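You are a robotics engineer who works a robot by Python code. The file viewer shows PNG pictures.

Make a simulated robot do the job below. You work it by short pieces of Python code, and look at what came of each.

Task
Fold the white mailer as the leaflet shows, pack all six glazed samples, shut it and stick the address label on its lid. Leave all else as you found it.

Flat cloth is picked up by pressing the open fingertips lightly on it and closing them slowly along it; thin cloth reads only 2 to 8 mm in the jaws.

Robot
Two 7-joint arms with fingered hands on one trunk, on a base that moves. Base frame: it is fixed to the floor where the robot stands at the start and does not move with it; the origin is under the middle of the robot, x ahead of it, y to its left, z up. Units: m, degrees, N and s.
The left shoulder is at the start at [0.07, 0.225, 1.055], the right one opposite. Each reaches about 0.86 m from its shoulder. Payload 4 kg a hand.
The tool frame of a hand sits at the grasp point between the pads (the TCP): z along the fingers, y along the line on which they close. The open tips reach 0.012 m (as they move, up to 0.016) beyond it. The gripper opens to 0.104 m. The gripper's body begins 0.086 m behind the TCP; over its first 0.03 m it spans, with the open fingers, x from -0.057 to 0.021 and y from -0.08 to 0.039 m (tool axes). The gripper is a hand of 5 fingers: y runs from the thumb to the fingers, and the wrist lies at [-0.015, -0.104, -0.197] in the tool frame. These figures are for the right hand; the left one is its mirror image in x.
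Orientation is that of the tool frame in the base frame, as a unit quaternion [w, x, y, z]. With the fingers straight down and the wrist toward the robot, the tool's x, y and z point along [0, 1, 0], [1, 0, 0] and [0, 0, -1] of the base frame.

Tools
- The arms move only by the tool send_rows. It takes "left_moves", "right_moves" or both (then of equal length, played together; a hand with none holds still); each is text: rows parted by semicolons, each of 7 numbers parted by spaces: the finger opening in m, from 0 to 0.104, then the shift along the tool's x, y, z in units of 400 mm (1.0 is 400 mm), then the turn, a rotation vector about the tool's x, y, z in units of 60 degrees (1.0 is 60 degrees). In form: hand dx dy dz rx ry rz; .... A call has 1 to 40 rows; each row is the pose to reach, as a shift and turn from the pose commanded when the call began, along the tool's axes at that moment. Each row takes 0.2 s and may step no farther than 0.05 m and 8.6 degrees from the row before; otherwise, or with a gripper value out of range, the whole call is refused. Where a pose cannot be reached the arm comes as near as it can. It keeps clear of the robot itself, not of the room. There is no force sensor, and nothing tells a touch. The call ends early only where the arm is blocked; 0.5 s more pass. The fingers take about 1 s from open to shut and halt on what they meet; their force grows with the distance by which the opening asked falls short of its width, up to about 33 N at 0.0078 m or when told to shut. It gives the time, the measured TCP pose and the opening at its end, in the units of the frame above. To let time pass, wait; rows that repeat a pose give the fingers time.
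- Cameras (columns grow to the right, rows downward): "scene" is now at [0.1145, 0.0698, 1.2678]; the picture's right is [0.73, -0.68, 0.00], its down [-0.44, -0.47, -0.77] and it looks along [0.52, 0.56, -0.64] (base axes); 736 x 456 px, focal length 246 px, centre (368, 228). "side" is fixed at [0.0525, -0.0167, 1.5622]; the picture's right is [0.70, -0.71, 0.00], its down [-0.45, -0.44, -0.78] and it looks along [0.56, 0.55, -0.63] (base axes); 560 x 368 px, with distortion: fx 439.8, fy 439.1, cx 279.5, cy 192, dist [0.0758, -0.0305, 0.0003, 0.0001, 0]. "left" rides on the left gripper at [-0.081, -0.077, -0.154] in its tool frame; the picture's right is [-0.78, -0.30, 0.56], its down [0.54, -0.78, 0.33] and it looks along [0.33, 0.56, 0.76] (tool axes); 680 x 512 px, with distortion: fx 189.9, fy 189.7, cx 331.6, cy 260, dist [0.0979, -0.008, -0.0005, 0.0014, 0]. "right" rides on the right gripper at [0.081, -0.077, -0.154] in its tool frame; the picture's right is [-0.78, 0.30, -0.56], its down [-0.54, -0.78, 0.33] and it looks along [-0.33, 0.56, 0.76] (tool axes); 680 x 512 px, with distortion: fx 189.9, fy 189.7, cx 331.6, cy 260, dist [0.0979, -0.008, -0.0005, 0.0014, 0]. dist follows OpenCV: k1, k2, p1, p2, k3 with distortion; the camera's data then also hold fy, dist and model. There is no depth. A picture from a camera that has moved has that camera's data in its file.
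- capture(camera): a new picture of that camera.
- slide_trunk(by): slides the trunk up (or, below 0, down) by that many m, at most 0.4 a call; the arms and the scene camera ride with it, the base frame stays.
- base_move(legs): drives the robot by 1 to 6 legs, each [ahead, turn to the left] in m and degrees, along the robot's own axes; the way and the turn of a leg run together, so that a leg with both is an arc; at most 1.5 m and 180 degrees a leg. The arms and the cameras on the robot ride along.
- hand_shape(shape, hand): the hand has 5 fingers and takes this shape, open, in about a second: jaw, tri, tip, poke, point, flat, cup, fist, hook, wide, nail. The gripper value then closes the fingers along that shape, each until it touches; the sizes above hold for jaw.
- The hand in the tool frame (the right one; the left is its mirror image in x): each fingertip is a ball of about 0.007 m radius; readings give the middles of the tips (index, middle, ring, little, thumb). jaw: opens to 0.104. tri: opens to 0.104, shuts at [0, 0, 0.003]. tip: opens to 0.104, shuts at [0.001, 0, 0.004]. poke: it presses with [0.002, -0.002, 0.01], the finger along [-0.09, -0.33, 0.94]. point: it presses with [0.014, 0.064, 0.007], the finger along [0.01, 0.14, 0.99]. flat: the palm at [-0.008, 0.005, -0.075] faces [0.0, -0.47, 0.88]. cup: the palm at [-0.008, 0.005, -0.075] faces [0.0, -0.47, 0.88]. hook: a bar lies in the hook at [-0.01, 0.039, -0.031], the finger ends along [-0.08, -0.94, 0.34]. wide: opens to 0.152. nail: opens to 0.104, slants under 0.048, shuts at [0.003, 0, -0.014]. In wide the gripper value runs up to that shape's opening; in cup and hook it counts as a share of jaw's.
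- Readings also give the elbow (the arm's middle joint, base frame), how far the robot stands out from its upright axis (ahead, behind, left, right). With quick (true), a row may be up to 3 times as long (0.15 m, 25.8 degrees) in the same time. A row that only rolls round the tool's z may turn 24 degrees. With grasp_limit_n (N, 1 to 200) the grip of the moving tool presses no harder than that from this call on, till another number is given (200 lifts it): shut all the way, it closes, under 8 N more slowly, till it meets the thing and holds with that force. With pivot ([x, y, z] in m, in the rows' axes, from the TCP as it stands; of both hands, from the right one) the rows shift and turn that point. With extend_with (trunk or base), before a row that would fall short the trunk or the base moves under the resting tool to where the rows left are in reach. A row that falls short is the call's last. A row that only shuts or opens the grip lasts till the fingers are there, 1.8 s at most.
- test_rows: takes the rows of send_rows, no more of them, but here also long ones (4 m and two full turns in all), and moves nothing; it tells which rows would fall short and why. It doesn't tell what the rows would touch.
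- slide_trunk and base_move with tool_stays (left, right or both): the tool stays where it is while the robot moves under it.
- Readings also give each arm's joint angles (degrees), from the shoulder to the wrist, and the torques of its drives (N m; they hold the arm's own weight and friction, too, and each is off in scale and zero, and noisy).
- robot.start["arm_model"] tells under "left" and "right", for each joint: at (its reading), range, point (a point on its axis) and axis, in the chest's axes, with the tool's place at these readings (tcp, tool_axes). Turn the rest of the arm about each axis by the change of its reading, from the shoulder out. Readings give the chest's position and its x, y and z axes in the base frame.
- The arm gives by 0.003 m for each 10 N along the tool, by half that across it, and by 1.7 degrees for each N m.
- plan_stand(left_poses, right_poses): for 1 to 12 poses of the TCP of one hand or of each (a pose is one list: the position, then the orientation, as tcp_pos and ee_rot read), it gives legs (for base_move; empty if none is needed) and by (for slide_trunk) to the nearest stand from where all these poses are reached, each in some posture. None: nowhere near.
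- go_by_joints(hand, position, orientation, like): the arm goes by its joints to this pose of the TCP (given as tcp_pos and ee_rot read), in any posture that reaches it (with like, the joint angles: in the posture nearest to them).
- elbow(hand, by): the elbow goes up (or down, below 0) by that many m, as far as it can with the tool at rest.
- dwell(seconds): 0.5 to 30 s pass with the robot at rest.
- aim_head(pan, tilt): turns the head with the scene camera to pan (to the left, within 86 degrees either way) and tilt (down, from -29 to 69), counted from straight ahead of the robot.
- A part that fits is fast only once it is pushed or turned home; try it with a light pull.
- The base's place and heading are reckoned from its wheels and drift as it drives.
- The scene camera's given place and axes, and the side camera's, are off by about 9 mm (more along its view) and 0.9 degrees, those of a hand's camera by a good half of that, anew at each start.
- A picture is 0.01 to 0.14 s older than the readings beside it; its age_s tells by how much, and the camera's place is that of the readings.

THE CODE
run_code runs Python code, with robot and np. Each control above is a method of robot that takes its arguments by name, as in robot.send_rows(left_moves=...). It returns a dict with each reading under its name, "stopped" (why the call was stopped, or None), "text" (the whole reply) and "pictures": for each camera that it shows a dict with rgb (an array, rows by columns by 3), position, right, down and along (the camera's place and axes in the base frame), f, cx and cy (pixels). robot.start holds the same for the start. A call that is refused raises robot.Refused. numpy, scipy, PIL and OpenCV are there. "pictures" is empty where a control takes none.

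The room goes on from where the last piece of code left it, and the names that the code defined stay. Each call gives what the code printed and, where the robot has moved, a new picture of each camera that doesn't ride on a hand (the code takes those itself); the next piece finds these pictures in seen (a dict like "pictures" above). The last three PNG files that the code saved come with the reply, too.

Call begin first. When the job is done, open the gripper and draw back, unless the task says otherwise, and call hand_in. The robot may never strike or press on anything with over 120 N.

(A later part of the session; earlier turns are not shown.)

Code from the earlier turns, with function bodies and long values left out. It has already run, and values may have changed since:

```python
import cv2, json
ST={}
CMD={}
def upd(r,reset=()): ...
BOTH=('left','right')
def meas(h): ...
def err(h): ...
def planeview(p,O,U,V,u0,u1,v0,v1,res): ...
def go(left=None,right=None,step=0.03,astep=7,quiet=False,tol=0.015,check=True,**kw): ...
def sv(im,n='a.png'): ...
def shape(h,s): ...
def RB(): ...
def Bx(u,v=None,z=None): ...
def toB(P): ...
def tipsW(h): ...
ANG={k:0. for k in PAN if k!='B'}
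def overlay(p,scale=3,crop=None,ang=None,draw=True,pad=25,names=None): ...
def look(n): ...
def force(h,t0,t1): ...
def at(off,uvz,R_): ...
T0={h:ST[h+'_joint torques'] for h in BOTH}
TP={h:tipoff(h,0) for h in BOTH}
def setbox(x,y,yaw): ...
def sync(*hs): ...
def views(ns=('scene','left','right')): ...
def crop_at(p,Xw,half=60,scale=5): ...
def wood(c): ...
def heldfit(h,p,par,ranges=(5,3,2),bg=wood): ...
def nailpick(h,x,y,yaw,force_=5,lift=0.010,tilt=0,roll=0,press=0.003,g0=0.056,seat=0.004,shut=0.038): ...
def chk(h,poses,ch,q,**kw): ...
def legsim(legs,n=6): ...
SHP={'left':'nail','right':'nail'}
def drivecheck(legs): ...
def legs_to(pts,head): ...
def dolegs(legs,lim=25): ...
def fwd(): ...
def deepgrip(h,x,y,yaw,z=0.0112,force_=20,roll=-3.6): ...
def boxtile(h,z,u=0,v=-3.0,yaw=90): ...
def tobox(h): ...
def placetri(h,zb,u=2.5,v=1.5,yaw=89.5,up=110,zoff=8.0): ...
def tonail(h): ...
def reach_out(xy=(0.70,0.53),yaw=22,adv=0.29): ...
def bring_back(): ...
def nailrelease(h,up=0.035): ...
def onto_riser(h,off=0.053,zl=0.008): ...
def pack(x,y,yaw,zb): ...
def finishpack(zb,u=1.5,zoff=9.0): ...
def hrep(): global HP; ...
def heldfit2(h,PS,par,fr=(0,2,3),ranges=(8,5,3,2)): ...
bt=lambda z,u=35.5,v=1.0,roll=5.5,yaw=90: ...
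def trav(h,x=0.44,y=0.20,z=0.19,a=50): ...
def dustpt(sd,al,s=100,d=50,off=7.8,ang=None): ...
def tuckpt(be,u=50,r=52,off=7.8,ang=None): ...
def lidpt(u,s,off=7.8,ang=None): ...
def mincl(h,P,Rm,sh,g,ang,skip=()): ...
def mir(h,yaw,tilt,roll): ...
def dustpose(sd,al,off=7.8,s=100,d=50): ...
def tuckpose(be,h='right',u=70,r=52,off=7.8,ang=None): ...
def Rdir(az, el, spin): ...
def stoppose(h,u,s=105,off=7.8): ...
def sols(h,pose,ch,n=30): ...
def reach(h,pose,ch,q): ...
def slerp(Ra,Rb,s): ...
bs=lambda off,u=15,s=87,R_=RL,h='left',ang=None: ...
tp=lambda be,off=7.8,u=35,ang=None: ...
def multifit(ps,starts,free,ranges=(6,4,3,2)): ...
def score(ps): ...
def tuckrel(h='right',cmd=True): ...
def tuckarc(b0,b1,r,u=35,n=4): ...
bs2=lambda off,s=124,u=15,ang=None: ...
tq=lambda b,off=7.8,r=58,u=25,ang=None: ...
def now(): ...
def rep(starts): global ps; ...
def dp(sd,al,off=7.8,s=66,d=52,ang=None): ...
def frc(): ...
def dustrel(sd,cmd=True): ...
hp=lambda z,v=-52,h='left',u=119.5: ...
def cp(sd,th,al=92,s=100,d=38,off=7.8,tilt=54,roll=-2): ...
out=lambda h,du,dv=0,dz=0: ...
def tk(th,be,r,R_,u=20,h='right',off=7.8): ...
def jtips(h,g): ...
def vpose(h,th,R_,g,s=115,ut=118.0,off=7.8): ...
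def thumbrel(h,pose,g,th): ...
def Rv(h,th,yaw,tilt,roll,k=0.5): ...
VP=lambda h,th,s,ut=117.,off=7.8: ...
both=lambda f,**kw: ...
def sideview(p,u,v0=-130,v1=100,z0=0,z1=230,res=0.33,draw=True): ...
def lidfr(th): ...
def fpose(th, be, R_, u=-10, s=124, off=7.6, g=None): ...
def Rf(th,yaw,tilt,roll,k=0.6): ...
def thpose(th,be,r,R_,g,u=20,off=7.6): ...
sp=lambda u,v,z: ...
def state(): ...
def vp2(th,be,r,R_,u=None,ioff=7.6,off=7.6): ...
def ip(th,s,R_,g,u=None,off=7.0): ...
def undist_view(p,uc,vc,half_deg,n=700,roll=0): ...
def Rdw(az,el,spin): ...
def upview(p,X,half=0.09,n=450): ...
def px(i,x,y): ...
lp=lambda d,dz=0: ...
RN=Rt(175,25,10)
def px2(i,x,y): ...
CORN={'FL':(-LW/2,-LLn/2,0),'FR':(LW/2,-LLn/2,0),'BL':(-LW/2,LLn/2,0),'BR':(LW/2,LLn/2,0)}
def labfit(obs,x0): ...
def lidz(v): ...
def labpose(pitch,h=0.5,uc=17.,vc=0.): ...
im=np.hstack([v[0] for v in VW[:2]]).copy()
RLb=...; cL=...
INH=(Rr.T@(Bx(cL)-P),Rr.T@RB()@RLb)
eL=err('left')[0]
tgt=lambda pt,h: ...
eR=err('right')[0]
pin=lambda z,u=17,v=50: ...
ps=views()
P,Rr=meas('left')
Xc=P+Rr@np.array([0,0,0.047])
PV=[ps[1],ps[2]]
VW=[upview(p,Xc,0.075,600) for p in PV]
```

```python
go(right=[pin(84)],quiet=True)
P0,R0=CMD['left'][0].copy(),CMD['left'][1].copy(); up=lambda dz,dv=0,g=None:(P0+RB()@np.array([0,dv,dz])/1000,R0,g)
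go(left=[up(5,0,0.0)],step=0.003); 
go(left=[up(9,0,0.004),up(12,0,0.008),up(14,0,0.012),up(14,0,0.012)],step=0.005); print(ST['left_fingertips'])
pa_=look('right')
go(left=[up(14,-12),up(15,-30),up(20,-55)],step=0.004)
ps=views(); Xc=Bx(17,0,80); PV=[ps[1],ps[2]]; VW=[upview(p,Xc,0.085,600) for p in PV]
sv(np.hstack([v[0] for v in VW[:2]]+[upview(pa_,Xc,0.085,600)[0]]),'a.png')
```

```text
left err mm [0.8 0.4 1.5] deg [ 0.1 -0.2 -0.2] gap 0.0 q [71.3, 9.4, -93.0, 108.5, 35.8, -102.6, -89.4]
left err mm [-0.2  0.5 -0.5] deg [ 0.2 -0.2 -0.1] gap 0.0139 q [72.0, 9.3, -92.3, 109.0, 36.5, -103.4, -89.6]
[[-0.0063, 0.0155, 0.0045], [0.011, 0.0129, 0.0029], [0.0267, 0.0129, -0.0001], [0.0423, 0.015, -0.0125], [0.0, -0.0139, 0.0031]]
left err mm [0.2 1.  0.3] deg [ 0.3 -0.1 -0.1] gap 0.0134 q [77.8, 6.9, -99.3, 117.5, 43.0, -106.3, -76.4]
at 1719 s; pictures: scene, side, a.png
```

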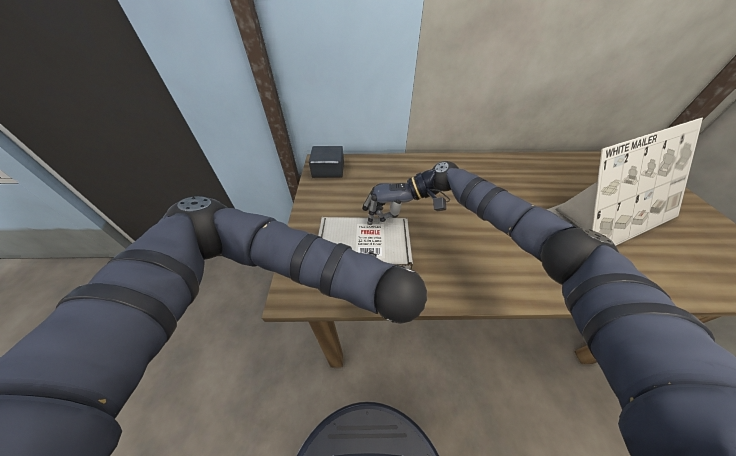

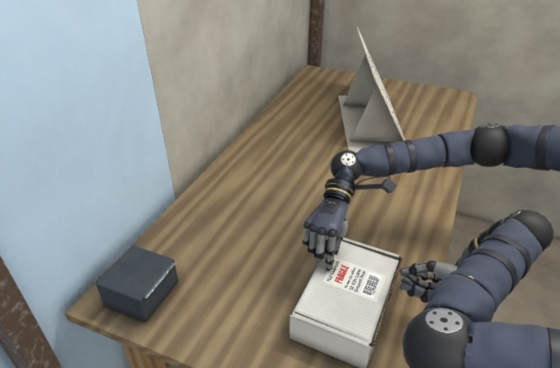

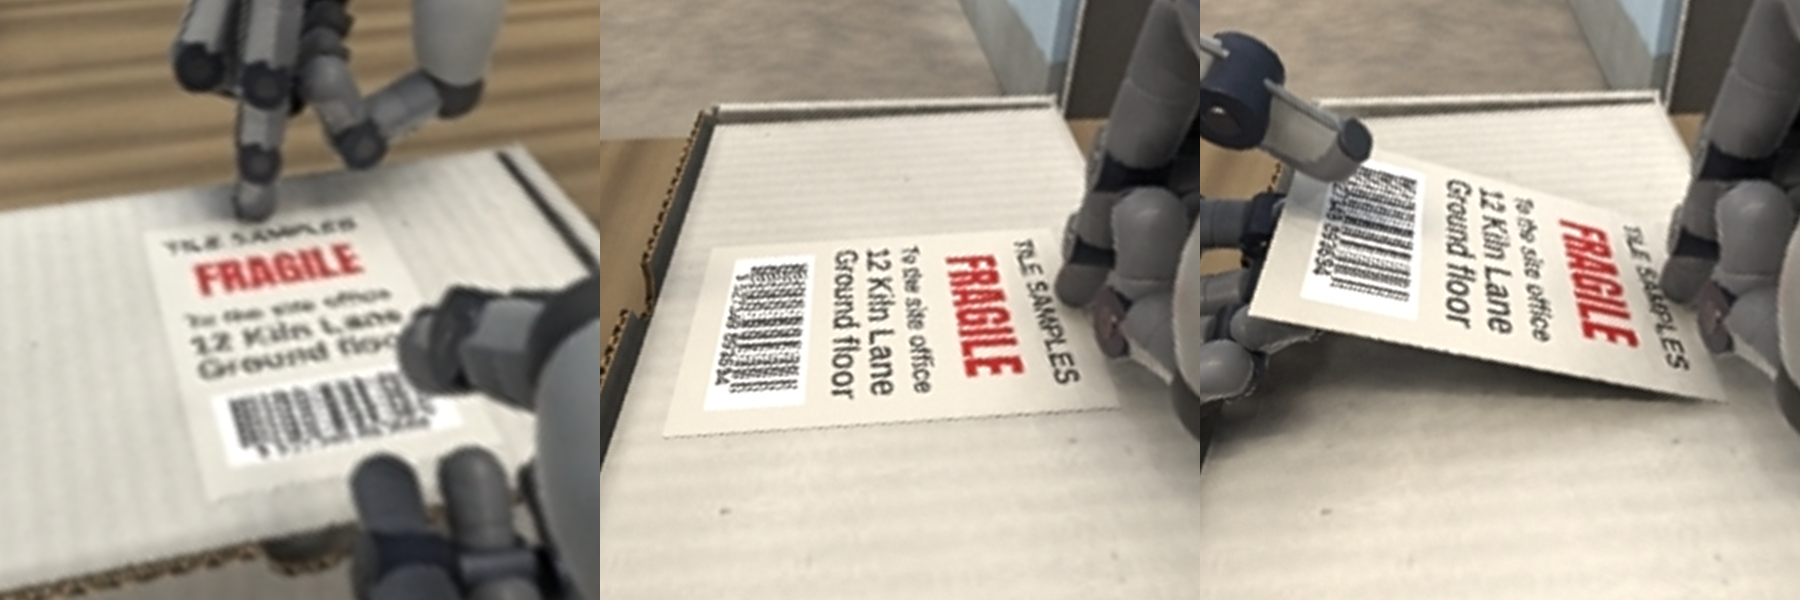

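```python
def lidview(p,res=0.4):
    H,S_,D_=lidfr(ANG['D']+ANG['K']-90); O=Bx(H+76.5*S_-1.0*D_)
    im=planeview(p,O,RB()[:,0],-RB()@S_,-0.13,0.13,-0.09,0.09,res/1000); ov=im.copy()
    f=lambda u,v:(int((u+130)/res),int((90-v)/res))
    cv2.rectangle(ov,f(17-38,56.7),f(17+38,-56.7),(0,0,255),1); cv2.rectangle(ov,f(-110,76.5),f(110,-73.8),(255,0,0),1)
    for u in range(-120,121,20): cv2.putText(ov,str(u),f(u,85),0,0.35,(255,0,0),1); cv2.line(ov,f(u,90),f(u,80),(255,0,0),1)
    return cv2.addWeighted(ov,.5,im,.5,0)
multifit(ps,[{}],['x','y','yaw','D'])
sv(np.hstack([lidview(ps[1]),lidview(ps[2])]),'a.png')
```

```text
{} 10590 (array([0.2441, 0.1824]), np.float64(-2.82)) {'D': 92.5}
at 1719 s; pictures: a.png
```

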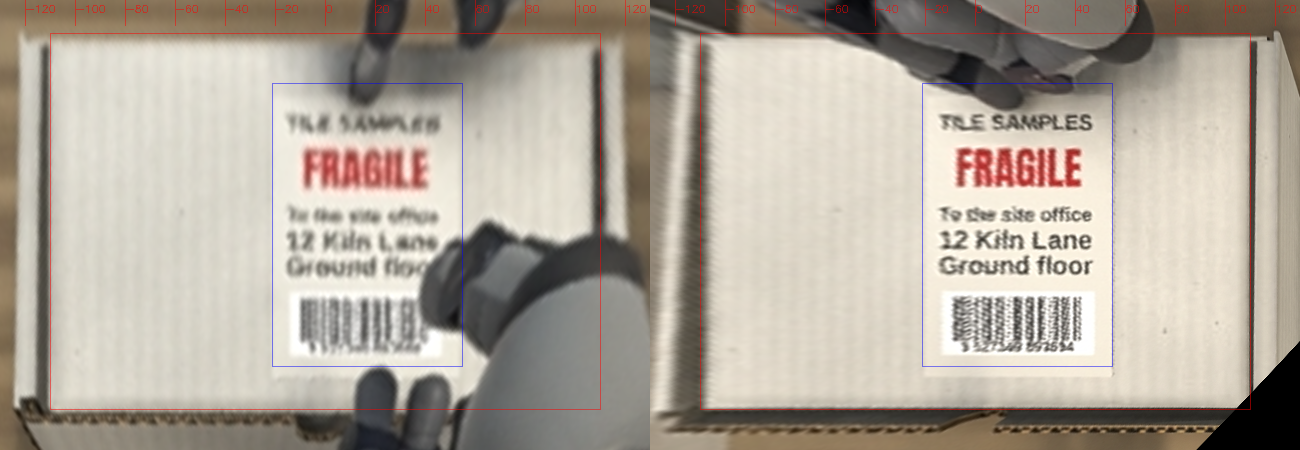

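```python
go(left=[up(45,-60)],step=0.01,quiet=True)
go(right=[pin(97),pin(92,17,-4)],step=0.008,quiet=True)
go(right=[pin(84,17,-4)],step=0.002); T0['right']=ST['right_joint torques']
go(right=[pin(80.5,17,-4)],step=0.0015); print(force('right',T0['right'],ST['right_joint torques']),toB(tipsW('right'))[0].round(1))
go(right=[pin(80.6,17,1)],step=0.001); print(toB(tipsW('right'))[0].round(1))
ps=views(); multifit(ps,[{}],['x','y','yaw','D'])
sv(np.hstack([lidview(ps[1]),lidview(ps[2])]),'a.png')
```

```text
right err mm [-0.5 -0.4 -1.5] deg [ 0.1 -0.  -0.1] gap 0.0 q [64.3, 32.1, -76.0, 74.5, 129.4, -53.0, -65.8]
right err mm [-1.  -2.2 -0.8] deg [ 0.1 -0.   0. ] gap 0.0 q [64.0, 31.9, -76.0, 74.1, 129.3, -53.1, -66.2]
[-2.8  2.1 -0.5] [16.9 -4.9 79.6]
right err mm [-0.5 -2.1 -0.9] deg [ 0.1 -0.   0. ] gap 0.0 q [64.1, 31.2, -75.6, 72.5, 129.4, -53.9, -66.7]
[15.   1.5 79.1]
{} 8116 (array([0.2445, 0.1818]), np.float64(-2.93)) {'D': 92.4}
at 1726 s; pictures: scene, side, a.png
```

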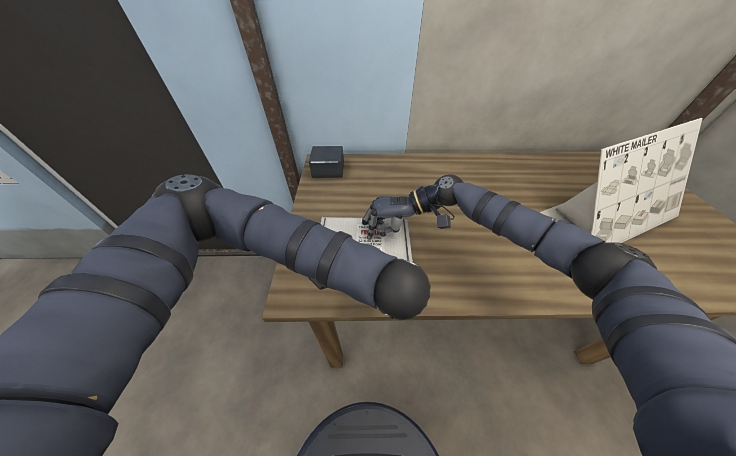

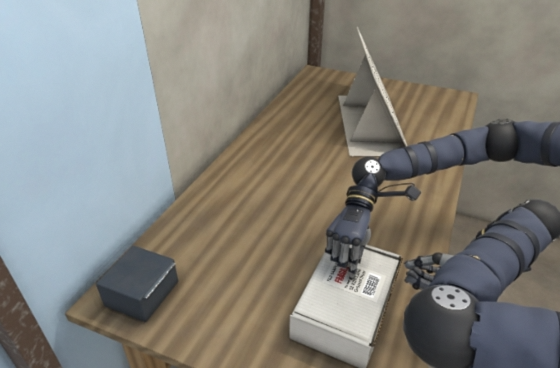

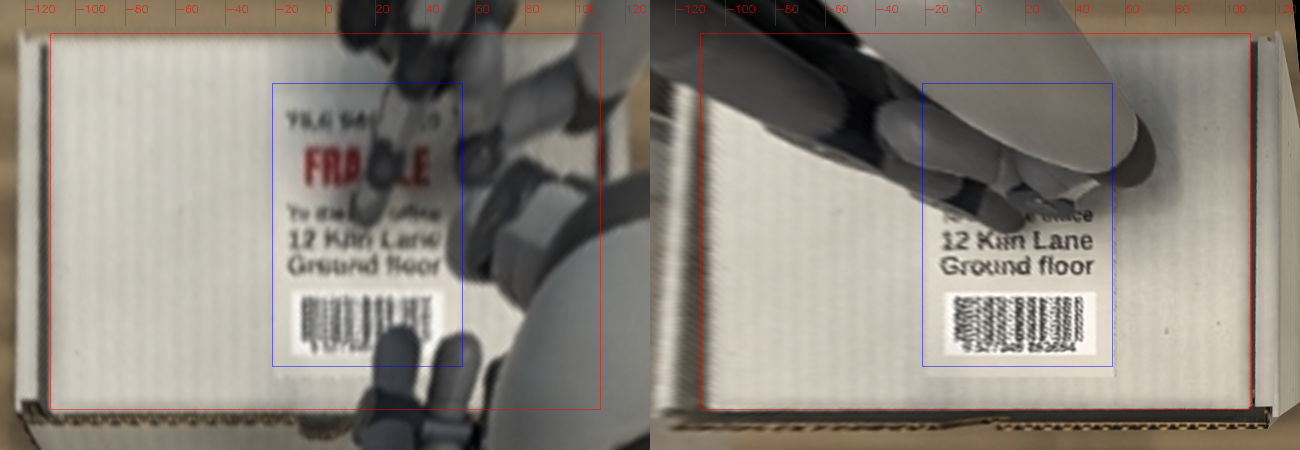

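```python
go(right=[pin(84,17,-5)],step=0.003,quiet=True); go(right=[pin(81,17,-5)],step=0.0015,quiet=True); T0['right']=ST['right_joint torques']; e0=err('right')[0][2]
for z in (79.5,78,76.5,75):
    go(right=[pin(z,17,-5)]*2,step=0.002,quiet=True); ez=(err('right')[0][2]-e0)*1000
    print(z,force('right',T0['right'],ST['right_joint torques']),round(ez,1),toB(tipsW('right'))[0].round(1))
    if ez>1.2: break
go(right=[pin(z,17,1)],step=0.001); print(toB(tipsW('right'))[0].round(1))
ps=views(); multifit(ps,[{}],['x','y','yaw','D'])
sv(np.hstack([lidview(ps[1]),lidview(ps[2])]),'a.png')
```

```text
79.5 [ 2.  -1.3  4.4] 1.1 [16.1 -2.1 81.7]
78 [ 2.1 -0.4  6.6] 0.7 [18.1 -4.7 79.5]
76.5 [ 1.8 -0.7  9.4] 2.7 [18.6 -2.6 79.4]
right err mm [-2.2 -2.9  3.6] deg [0.1 0.3 0.1] gap 0.0 q [63.6, 31.1, -75.0, 72.6, 129.1, -54.2, -66.9]
[13.   0.6 80.5]
{} 8564 (array([0.2445, 0.1818]), np.float64(-2.81)) {'D': 92.1}
at 1731 s; pictures: scene, side, a.png
```

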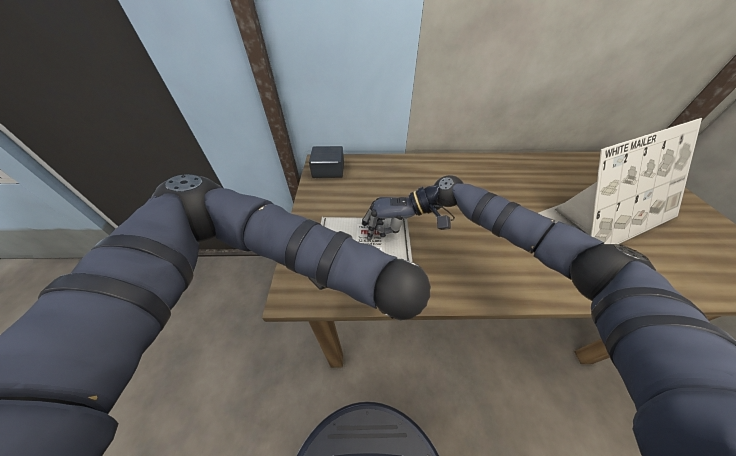

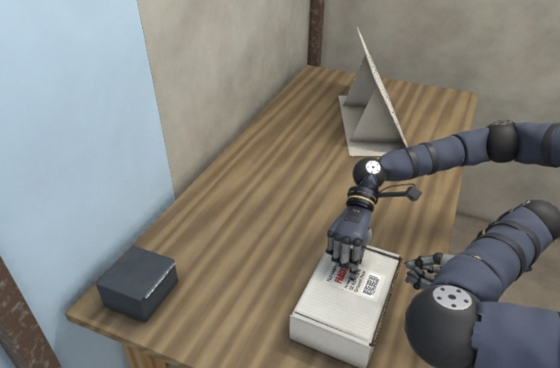

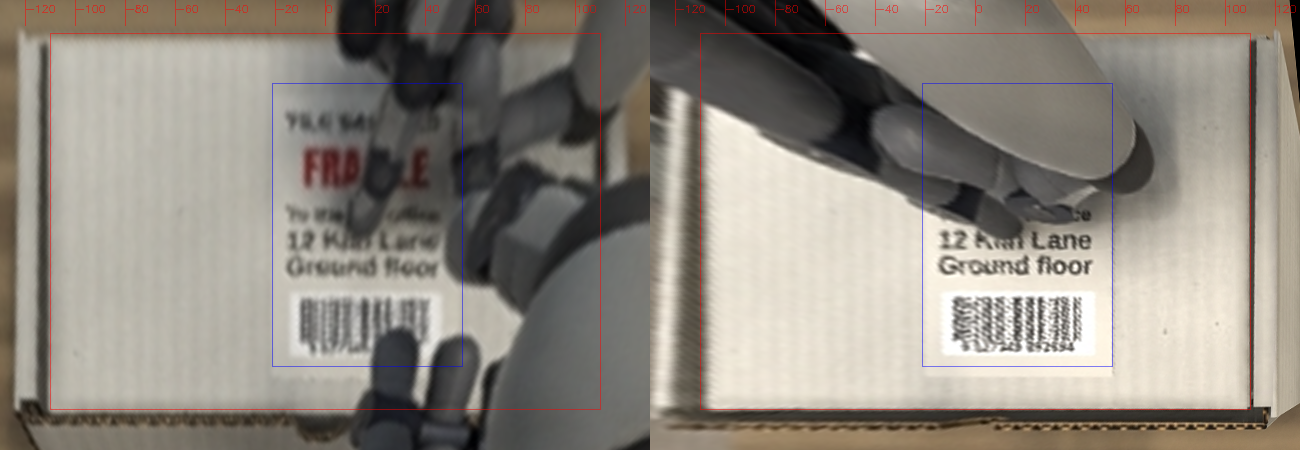

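```python
go(right=[pin(90,17,-2)],step=0.004,quiet=True)
RO=CMD['left'][1]
go(left=[(Bx(-60,-90,165),RO),(Bx(-150,-30,165),RO)],step=0.02); now()
for v in (42,-4,-50):
    for u in ((-9,17,43) if v!=-4 else (43,17,-9)):
        zs=lidz(v)+5.5
        go(right=[pin(zs+9,u,v)],step=0.015,quiet=True); go(right=[pin(zs+2,u,v)],step=0.004,quiet=True); T0['right']=ST['right_joint torques']
        go(right=[pin(zs-4.5,u,v)]*5,step=0.003,quiet=True)
        print(u,v,force('right',T0['right'],ST['right_joint torques']),toB(tipsW('right'))[0].round(1))
        go(right=[pin(zs+9,u,v)],step=0.005,quiet=True)
go(right=[pin(130,60,0),pin(170,170,20)],step=0.02,quiet=True)
ps=views(); multifit(ps,[{}],['x','y','yaw','D','F'])
sv(np.hstack([lidview(ps[1]),lidview(ps[2])]),'a.png'); sv(np.hstack([ps[1]['rgb'],ps[2]['rgb']]),'b.png')
```

```text
left err mm [-2.1 -0.4 -0.4] deg [ 0.1 -0.1 -0. ] gap 0.0134 q [91.3, 39.5, -103.8, 126.9, 46.7, -86.9, -92.4]
left {'stand': (359, 'thumb'), 'box': (57, 'rest'), 'wall': (545, 'thumb'), 'table': 147} elbow [-0.18 -0.02  0.38]
right {'stand': (292, 'fore'), 'box': (7, 'index'), 'wall': (466, 'body'), 'table': 144} elbow [ 0.62 -0.04  0.26]
-9 42 [-0.6 -0.2  9.4] [-9.9 42.8 80.8]
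17 42 [-0.8  1.2 10. ] [15.3 43.7 81.5]
43 42 [2.6 0.6 9.8] [44.1 43.4 80.5]
43 -4 [1.5 0.2 7.5] [42.4 -2.5 78.9]
17 -4 [-0.2  0.9  9.5] [17.4 -1.8 80.5]
-9 -4 [ 1.9 -0.5  8.4] [-9.5 -1.6 79. ]
-9 -50 [ 1.  -1.6  7.5] [ -7.2 -48.2  78.8]
17 -50 [-0.8  0.1  6.8] [ 15.2 -47.5  79.3]
43 -50 [-0.3  1.2  6.8] [ 41.1 -49.2  78.4]
{} 11462 (array([0.2437, 0.1824]), np.float64(-2.88)) {'D': 92.0, 'F': 92.0}
at 1775 s; pictures: scene, side, a.png, b.png
```

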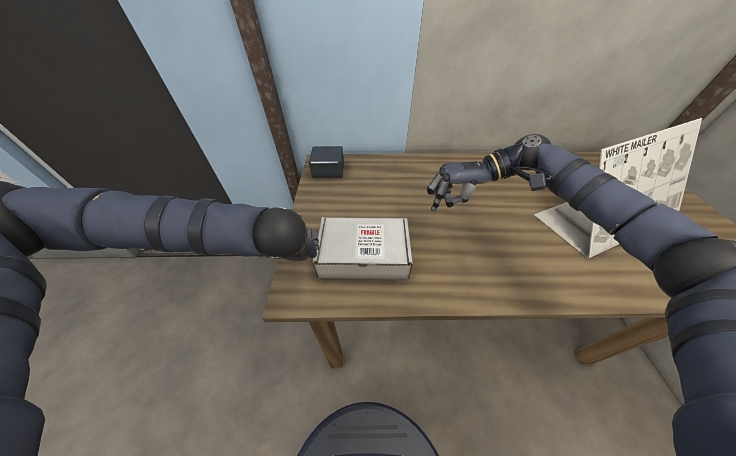

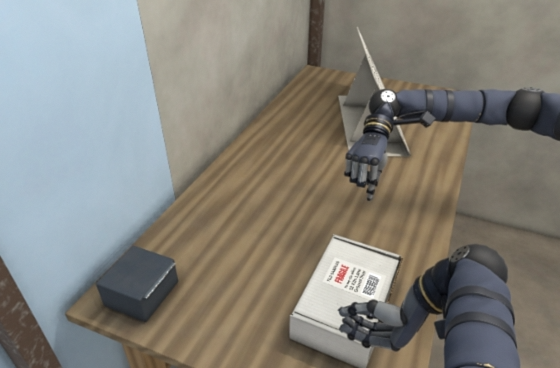

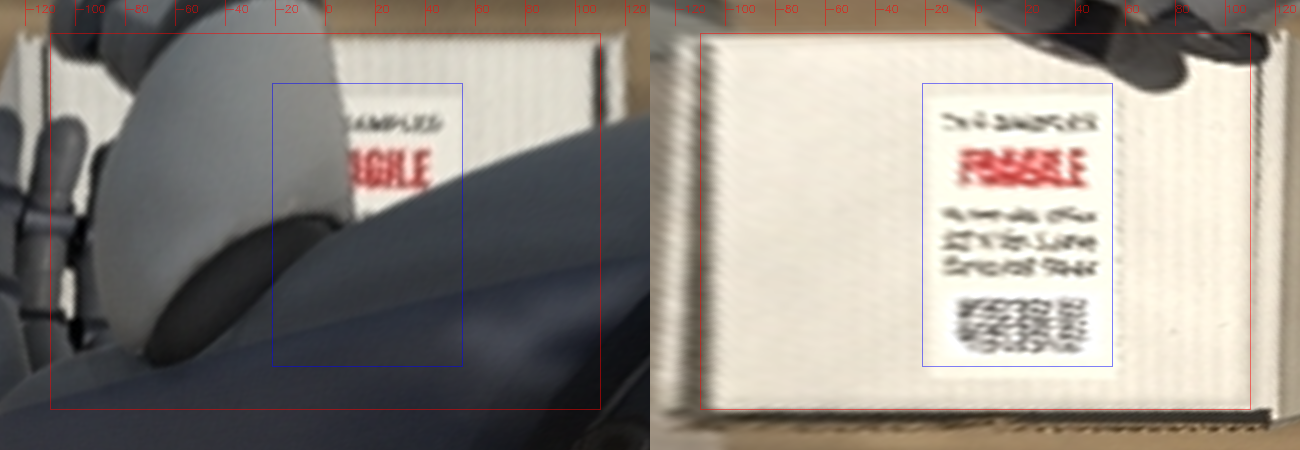

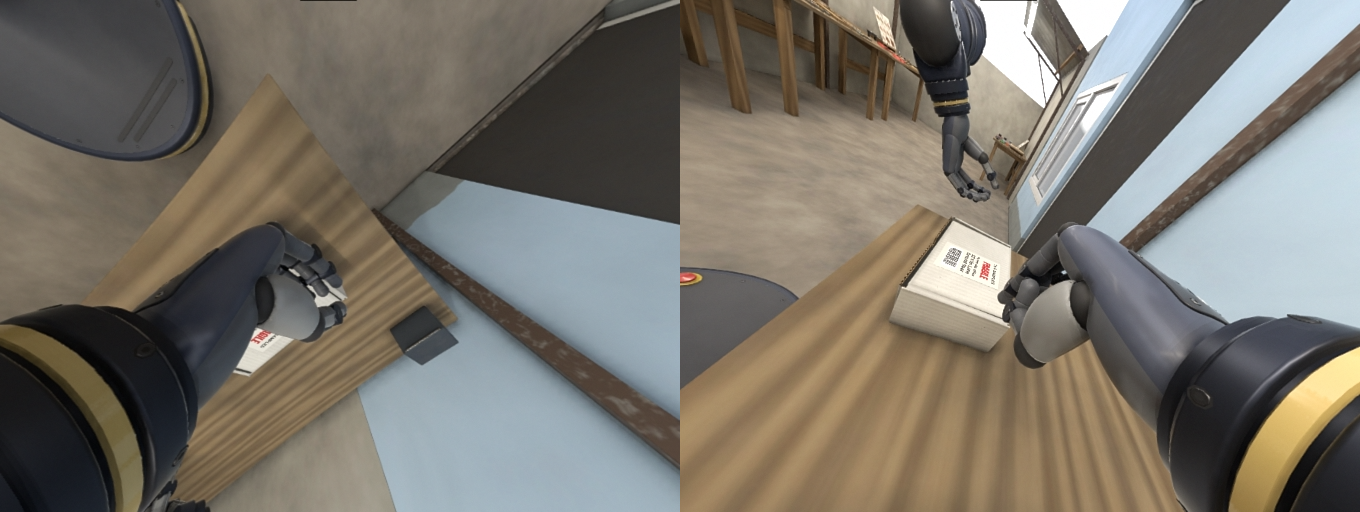

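```python
zs=lidz(-4)+5.5
go(right=[pin(130,60,0),pin(zs+9,17,-4)],step=0.02,quiet=True); go(right=[pin(zs+2,17,-4)],step=0.004,quiet=True); T0['right']=ST['right_joint torques']
go(right=[pin(zs-7,17,-4)]*3,step=0.002,quiet=True); print(force('right',T0['right'],ST['right_joint torques']),toB(tipsW('right'))[0].round(1))
robot.dwell(seconds=3)
go(right=[pin(zs+9,17,-4)],step=0.004,quiet=True)
go(right=[pin(130,40,40)],step=0.015,quiet=True)
robot.dwell(seconds=10)
ps=views(); multifit(ps,[{'F':86}],['x','y','yaw','D'])
sv(lidview(ps[2]),'a.png'); sv(overlay(ps[2],scale=3,draw=False),'b.png'); sv(crop_at(ps[0],Bx(0,0,50),half=70,scale=7),'c.png')
```

```text
[ 1.8  0.9 15.1] [15.  -1.3 80. ]
{'F': 86} 11683 (array([0.2439, 0.1827]), np.float64(-2.93)) {'D': 92.2}
right crop (23, 192, 357, 492) scale 3
at 1796 s; pictures: scene, side, a.png, b.png, c.png
```

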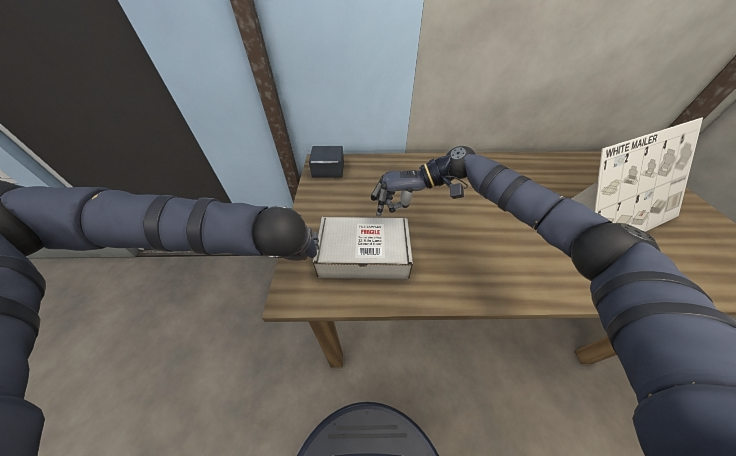

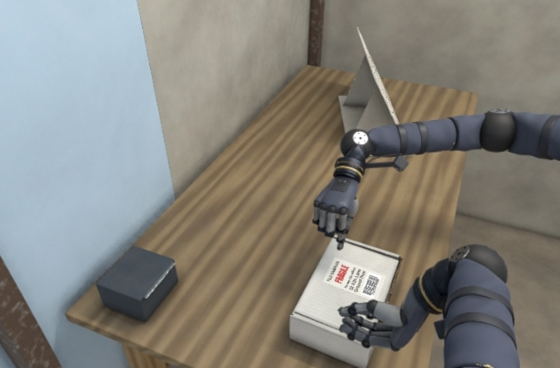

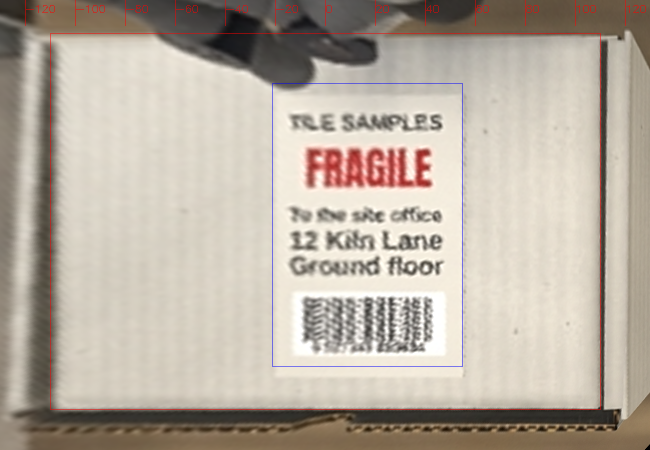

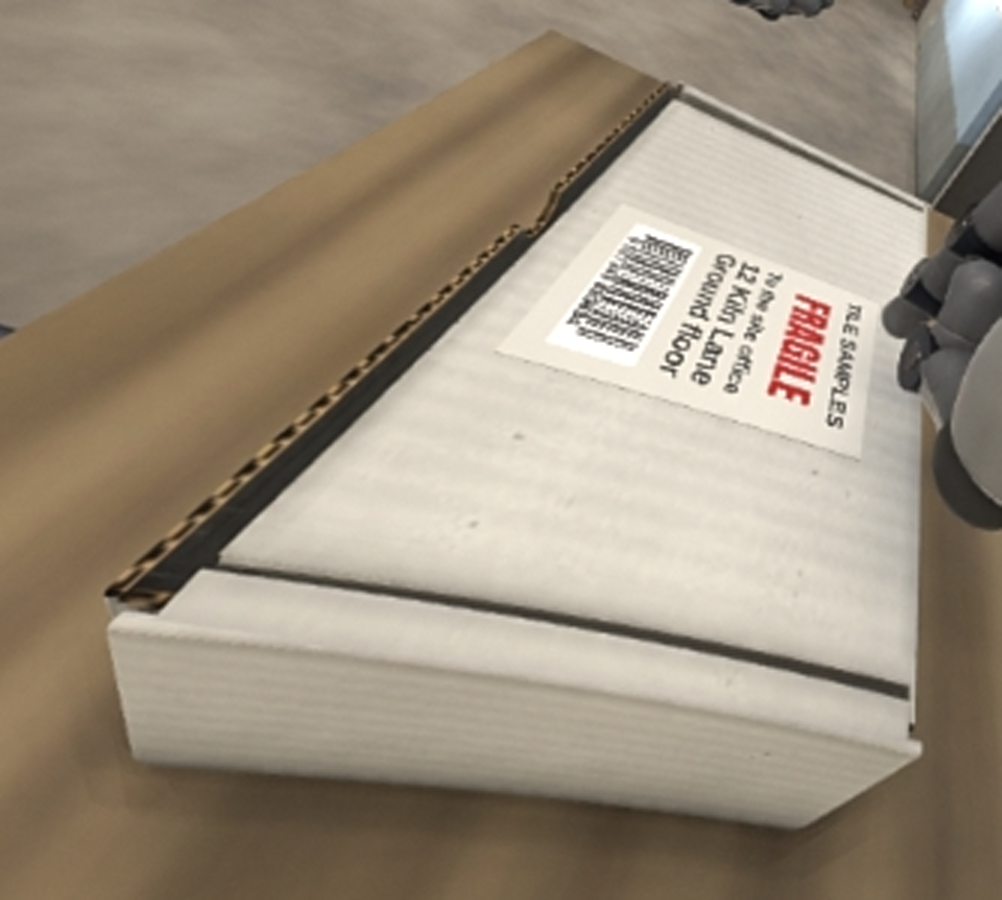

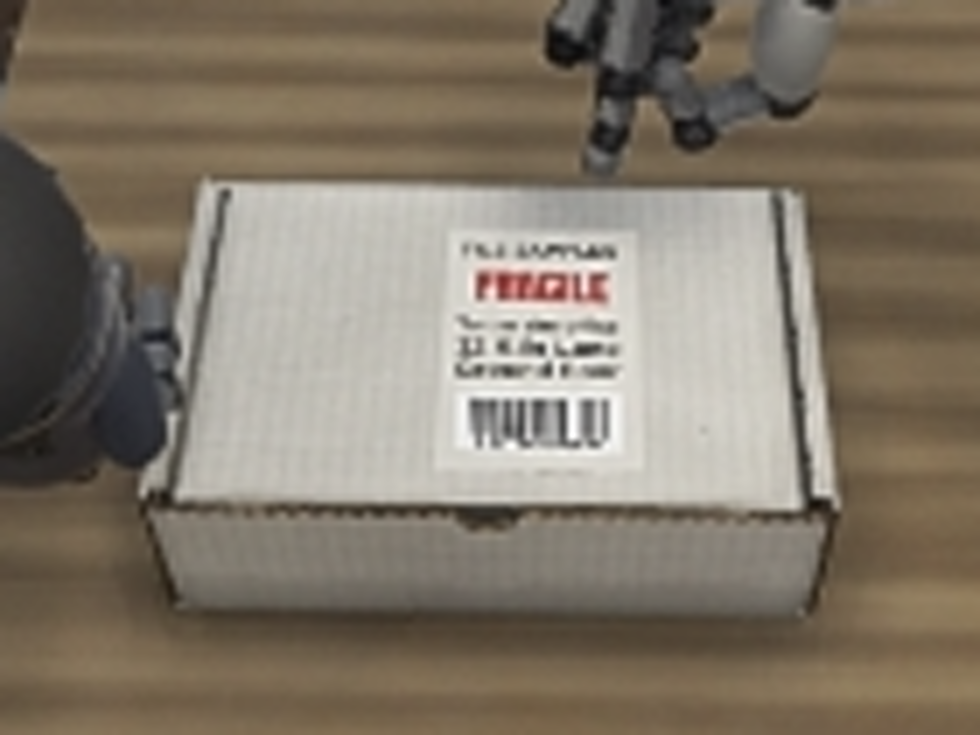

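```python
go(right=[pin(200,120,10),pin(240,200,-30)],step=0.025,quiet=True)
P,Rr=CMD['left']; go(left=[(P+np.array([0,0,0.06]),Rr,0.05),(P+np.array([0,0,0.07]),Rr,0.104)],step=0.02,quiet=True,grasp_limit_n=200)
shape('right','jaw'); SHP['right']='jaw'; sync(*BOTH); now()
dolegs([[-0.22,0]],lim=25)
upd(robot.aim_head(pan=-18,tilt=38)); robot.dwell(seconds=8)
p=look('scene'); sv(p['rgb'],'a.png'); sv(crop_at(look('side'),Bx(0,0,50),half=90,scale=5),'b.png')
print(ST['left_finger_gap'], ST['right_finger_gap'])
```

```text
left {'stand': (379, 'rest'), 'box': (88, 'rest'), 'wall': (532, 'thumb'), 'table': 218} elbow [-0.18 -0.03  0.41]
right {'stand': (200, 'body'), 'box': (176, 'rest'), 'wall': (503, 'body'), 'table': 289} elbow [ 0.73 -0.12  0.33]
('left', 'box') ((90, 'rest'), [0.24, -0.41, 88.86])
end [ 0.232 -0.589  0.374 88.863]
stopped None [ 0.232 -0.593  0.375] 88.7
0.0969 0.1026
at 1813 s; pictures: scene, side, a.png, b.png
```

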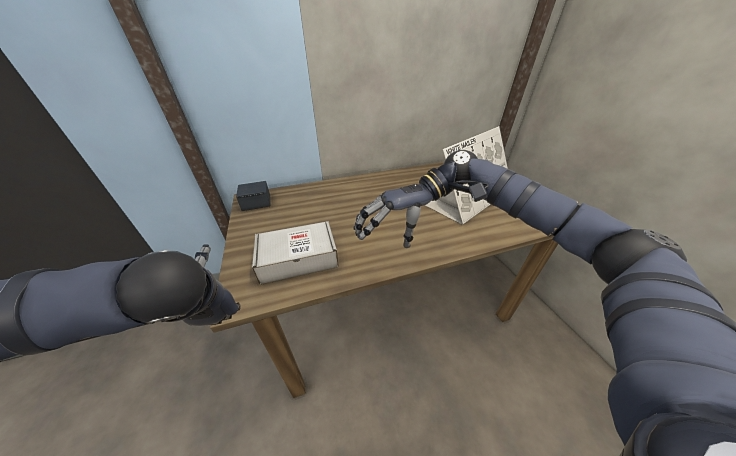

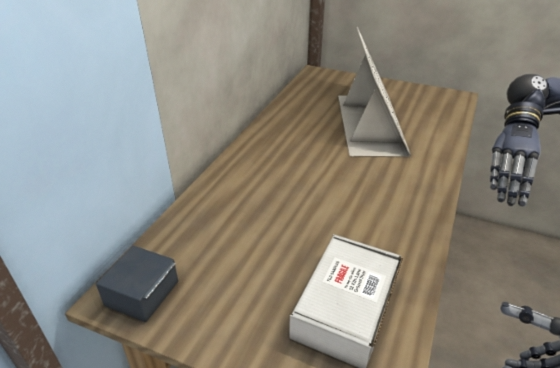

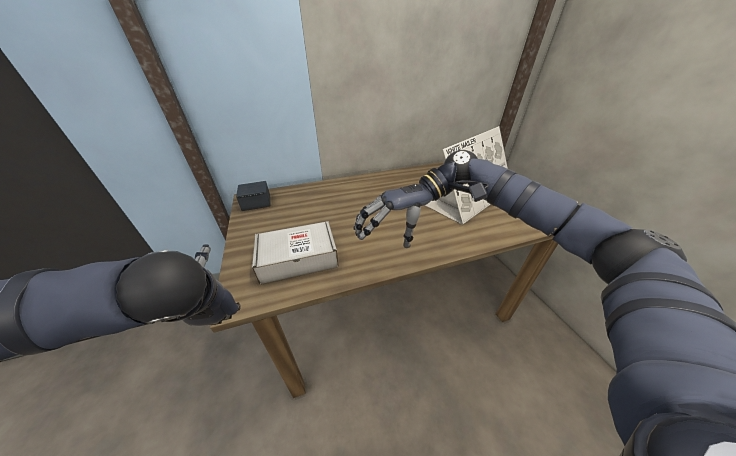

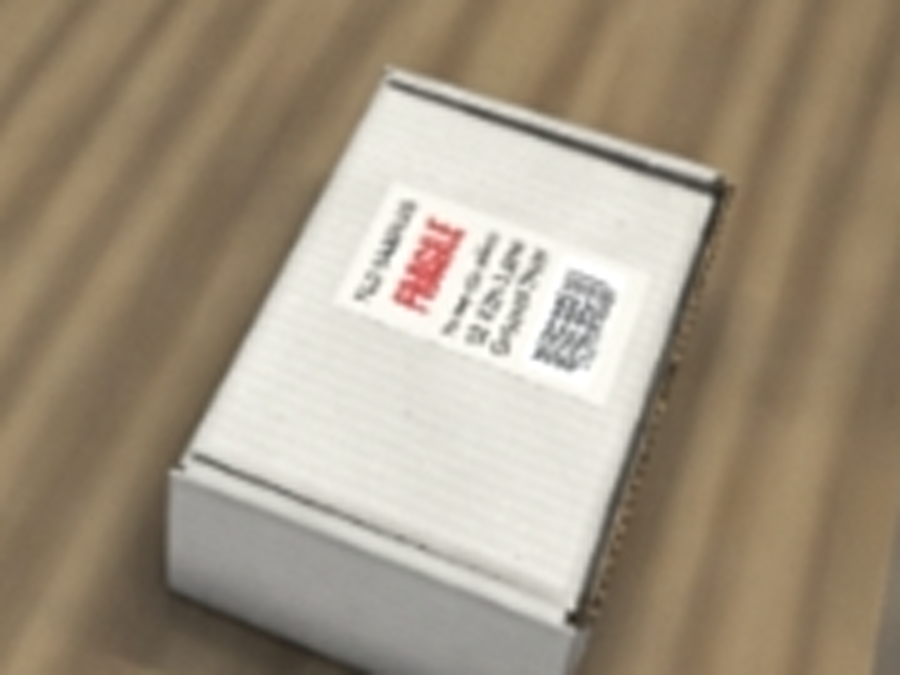

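Request:
hand_in()

```text
Handed in.
```

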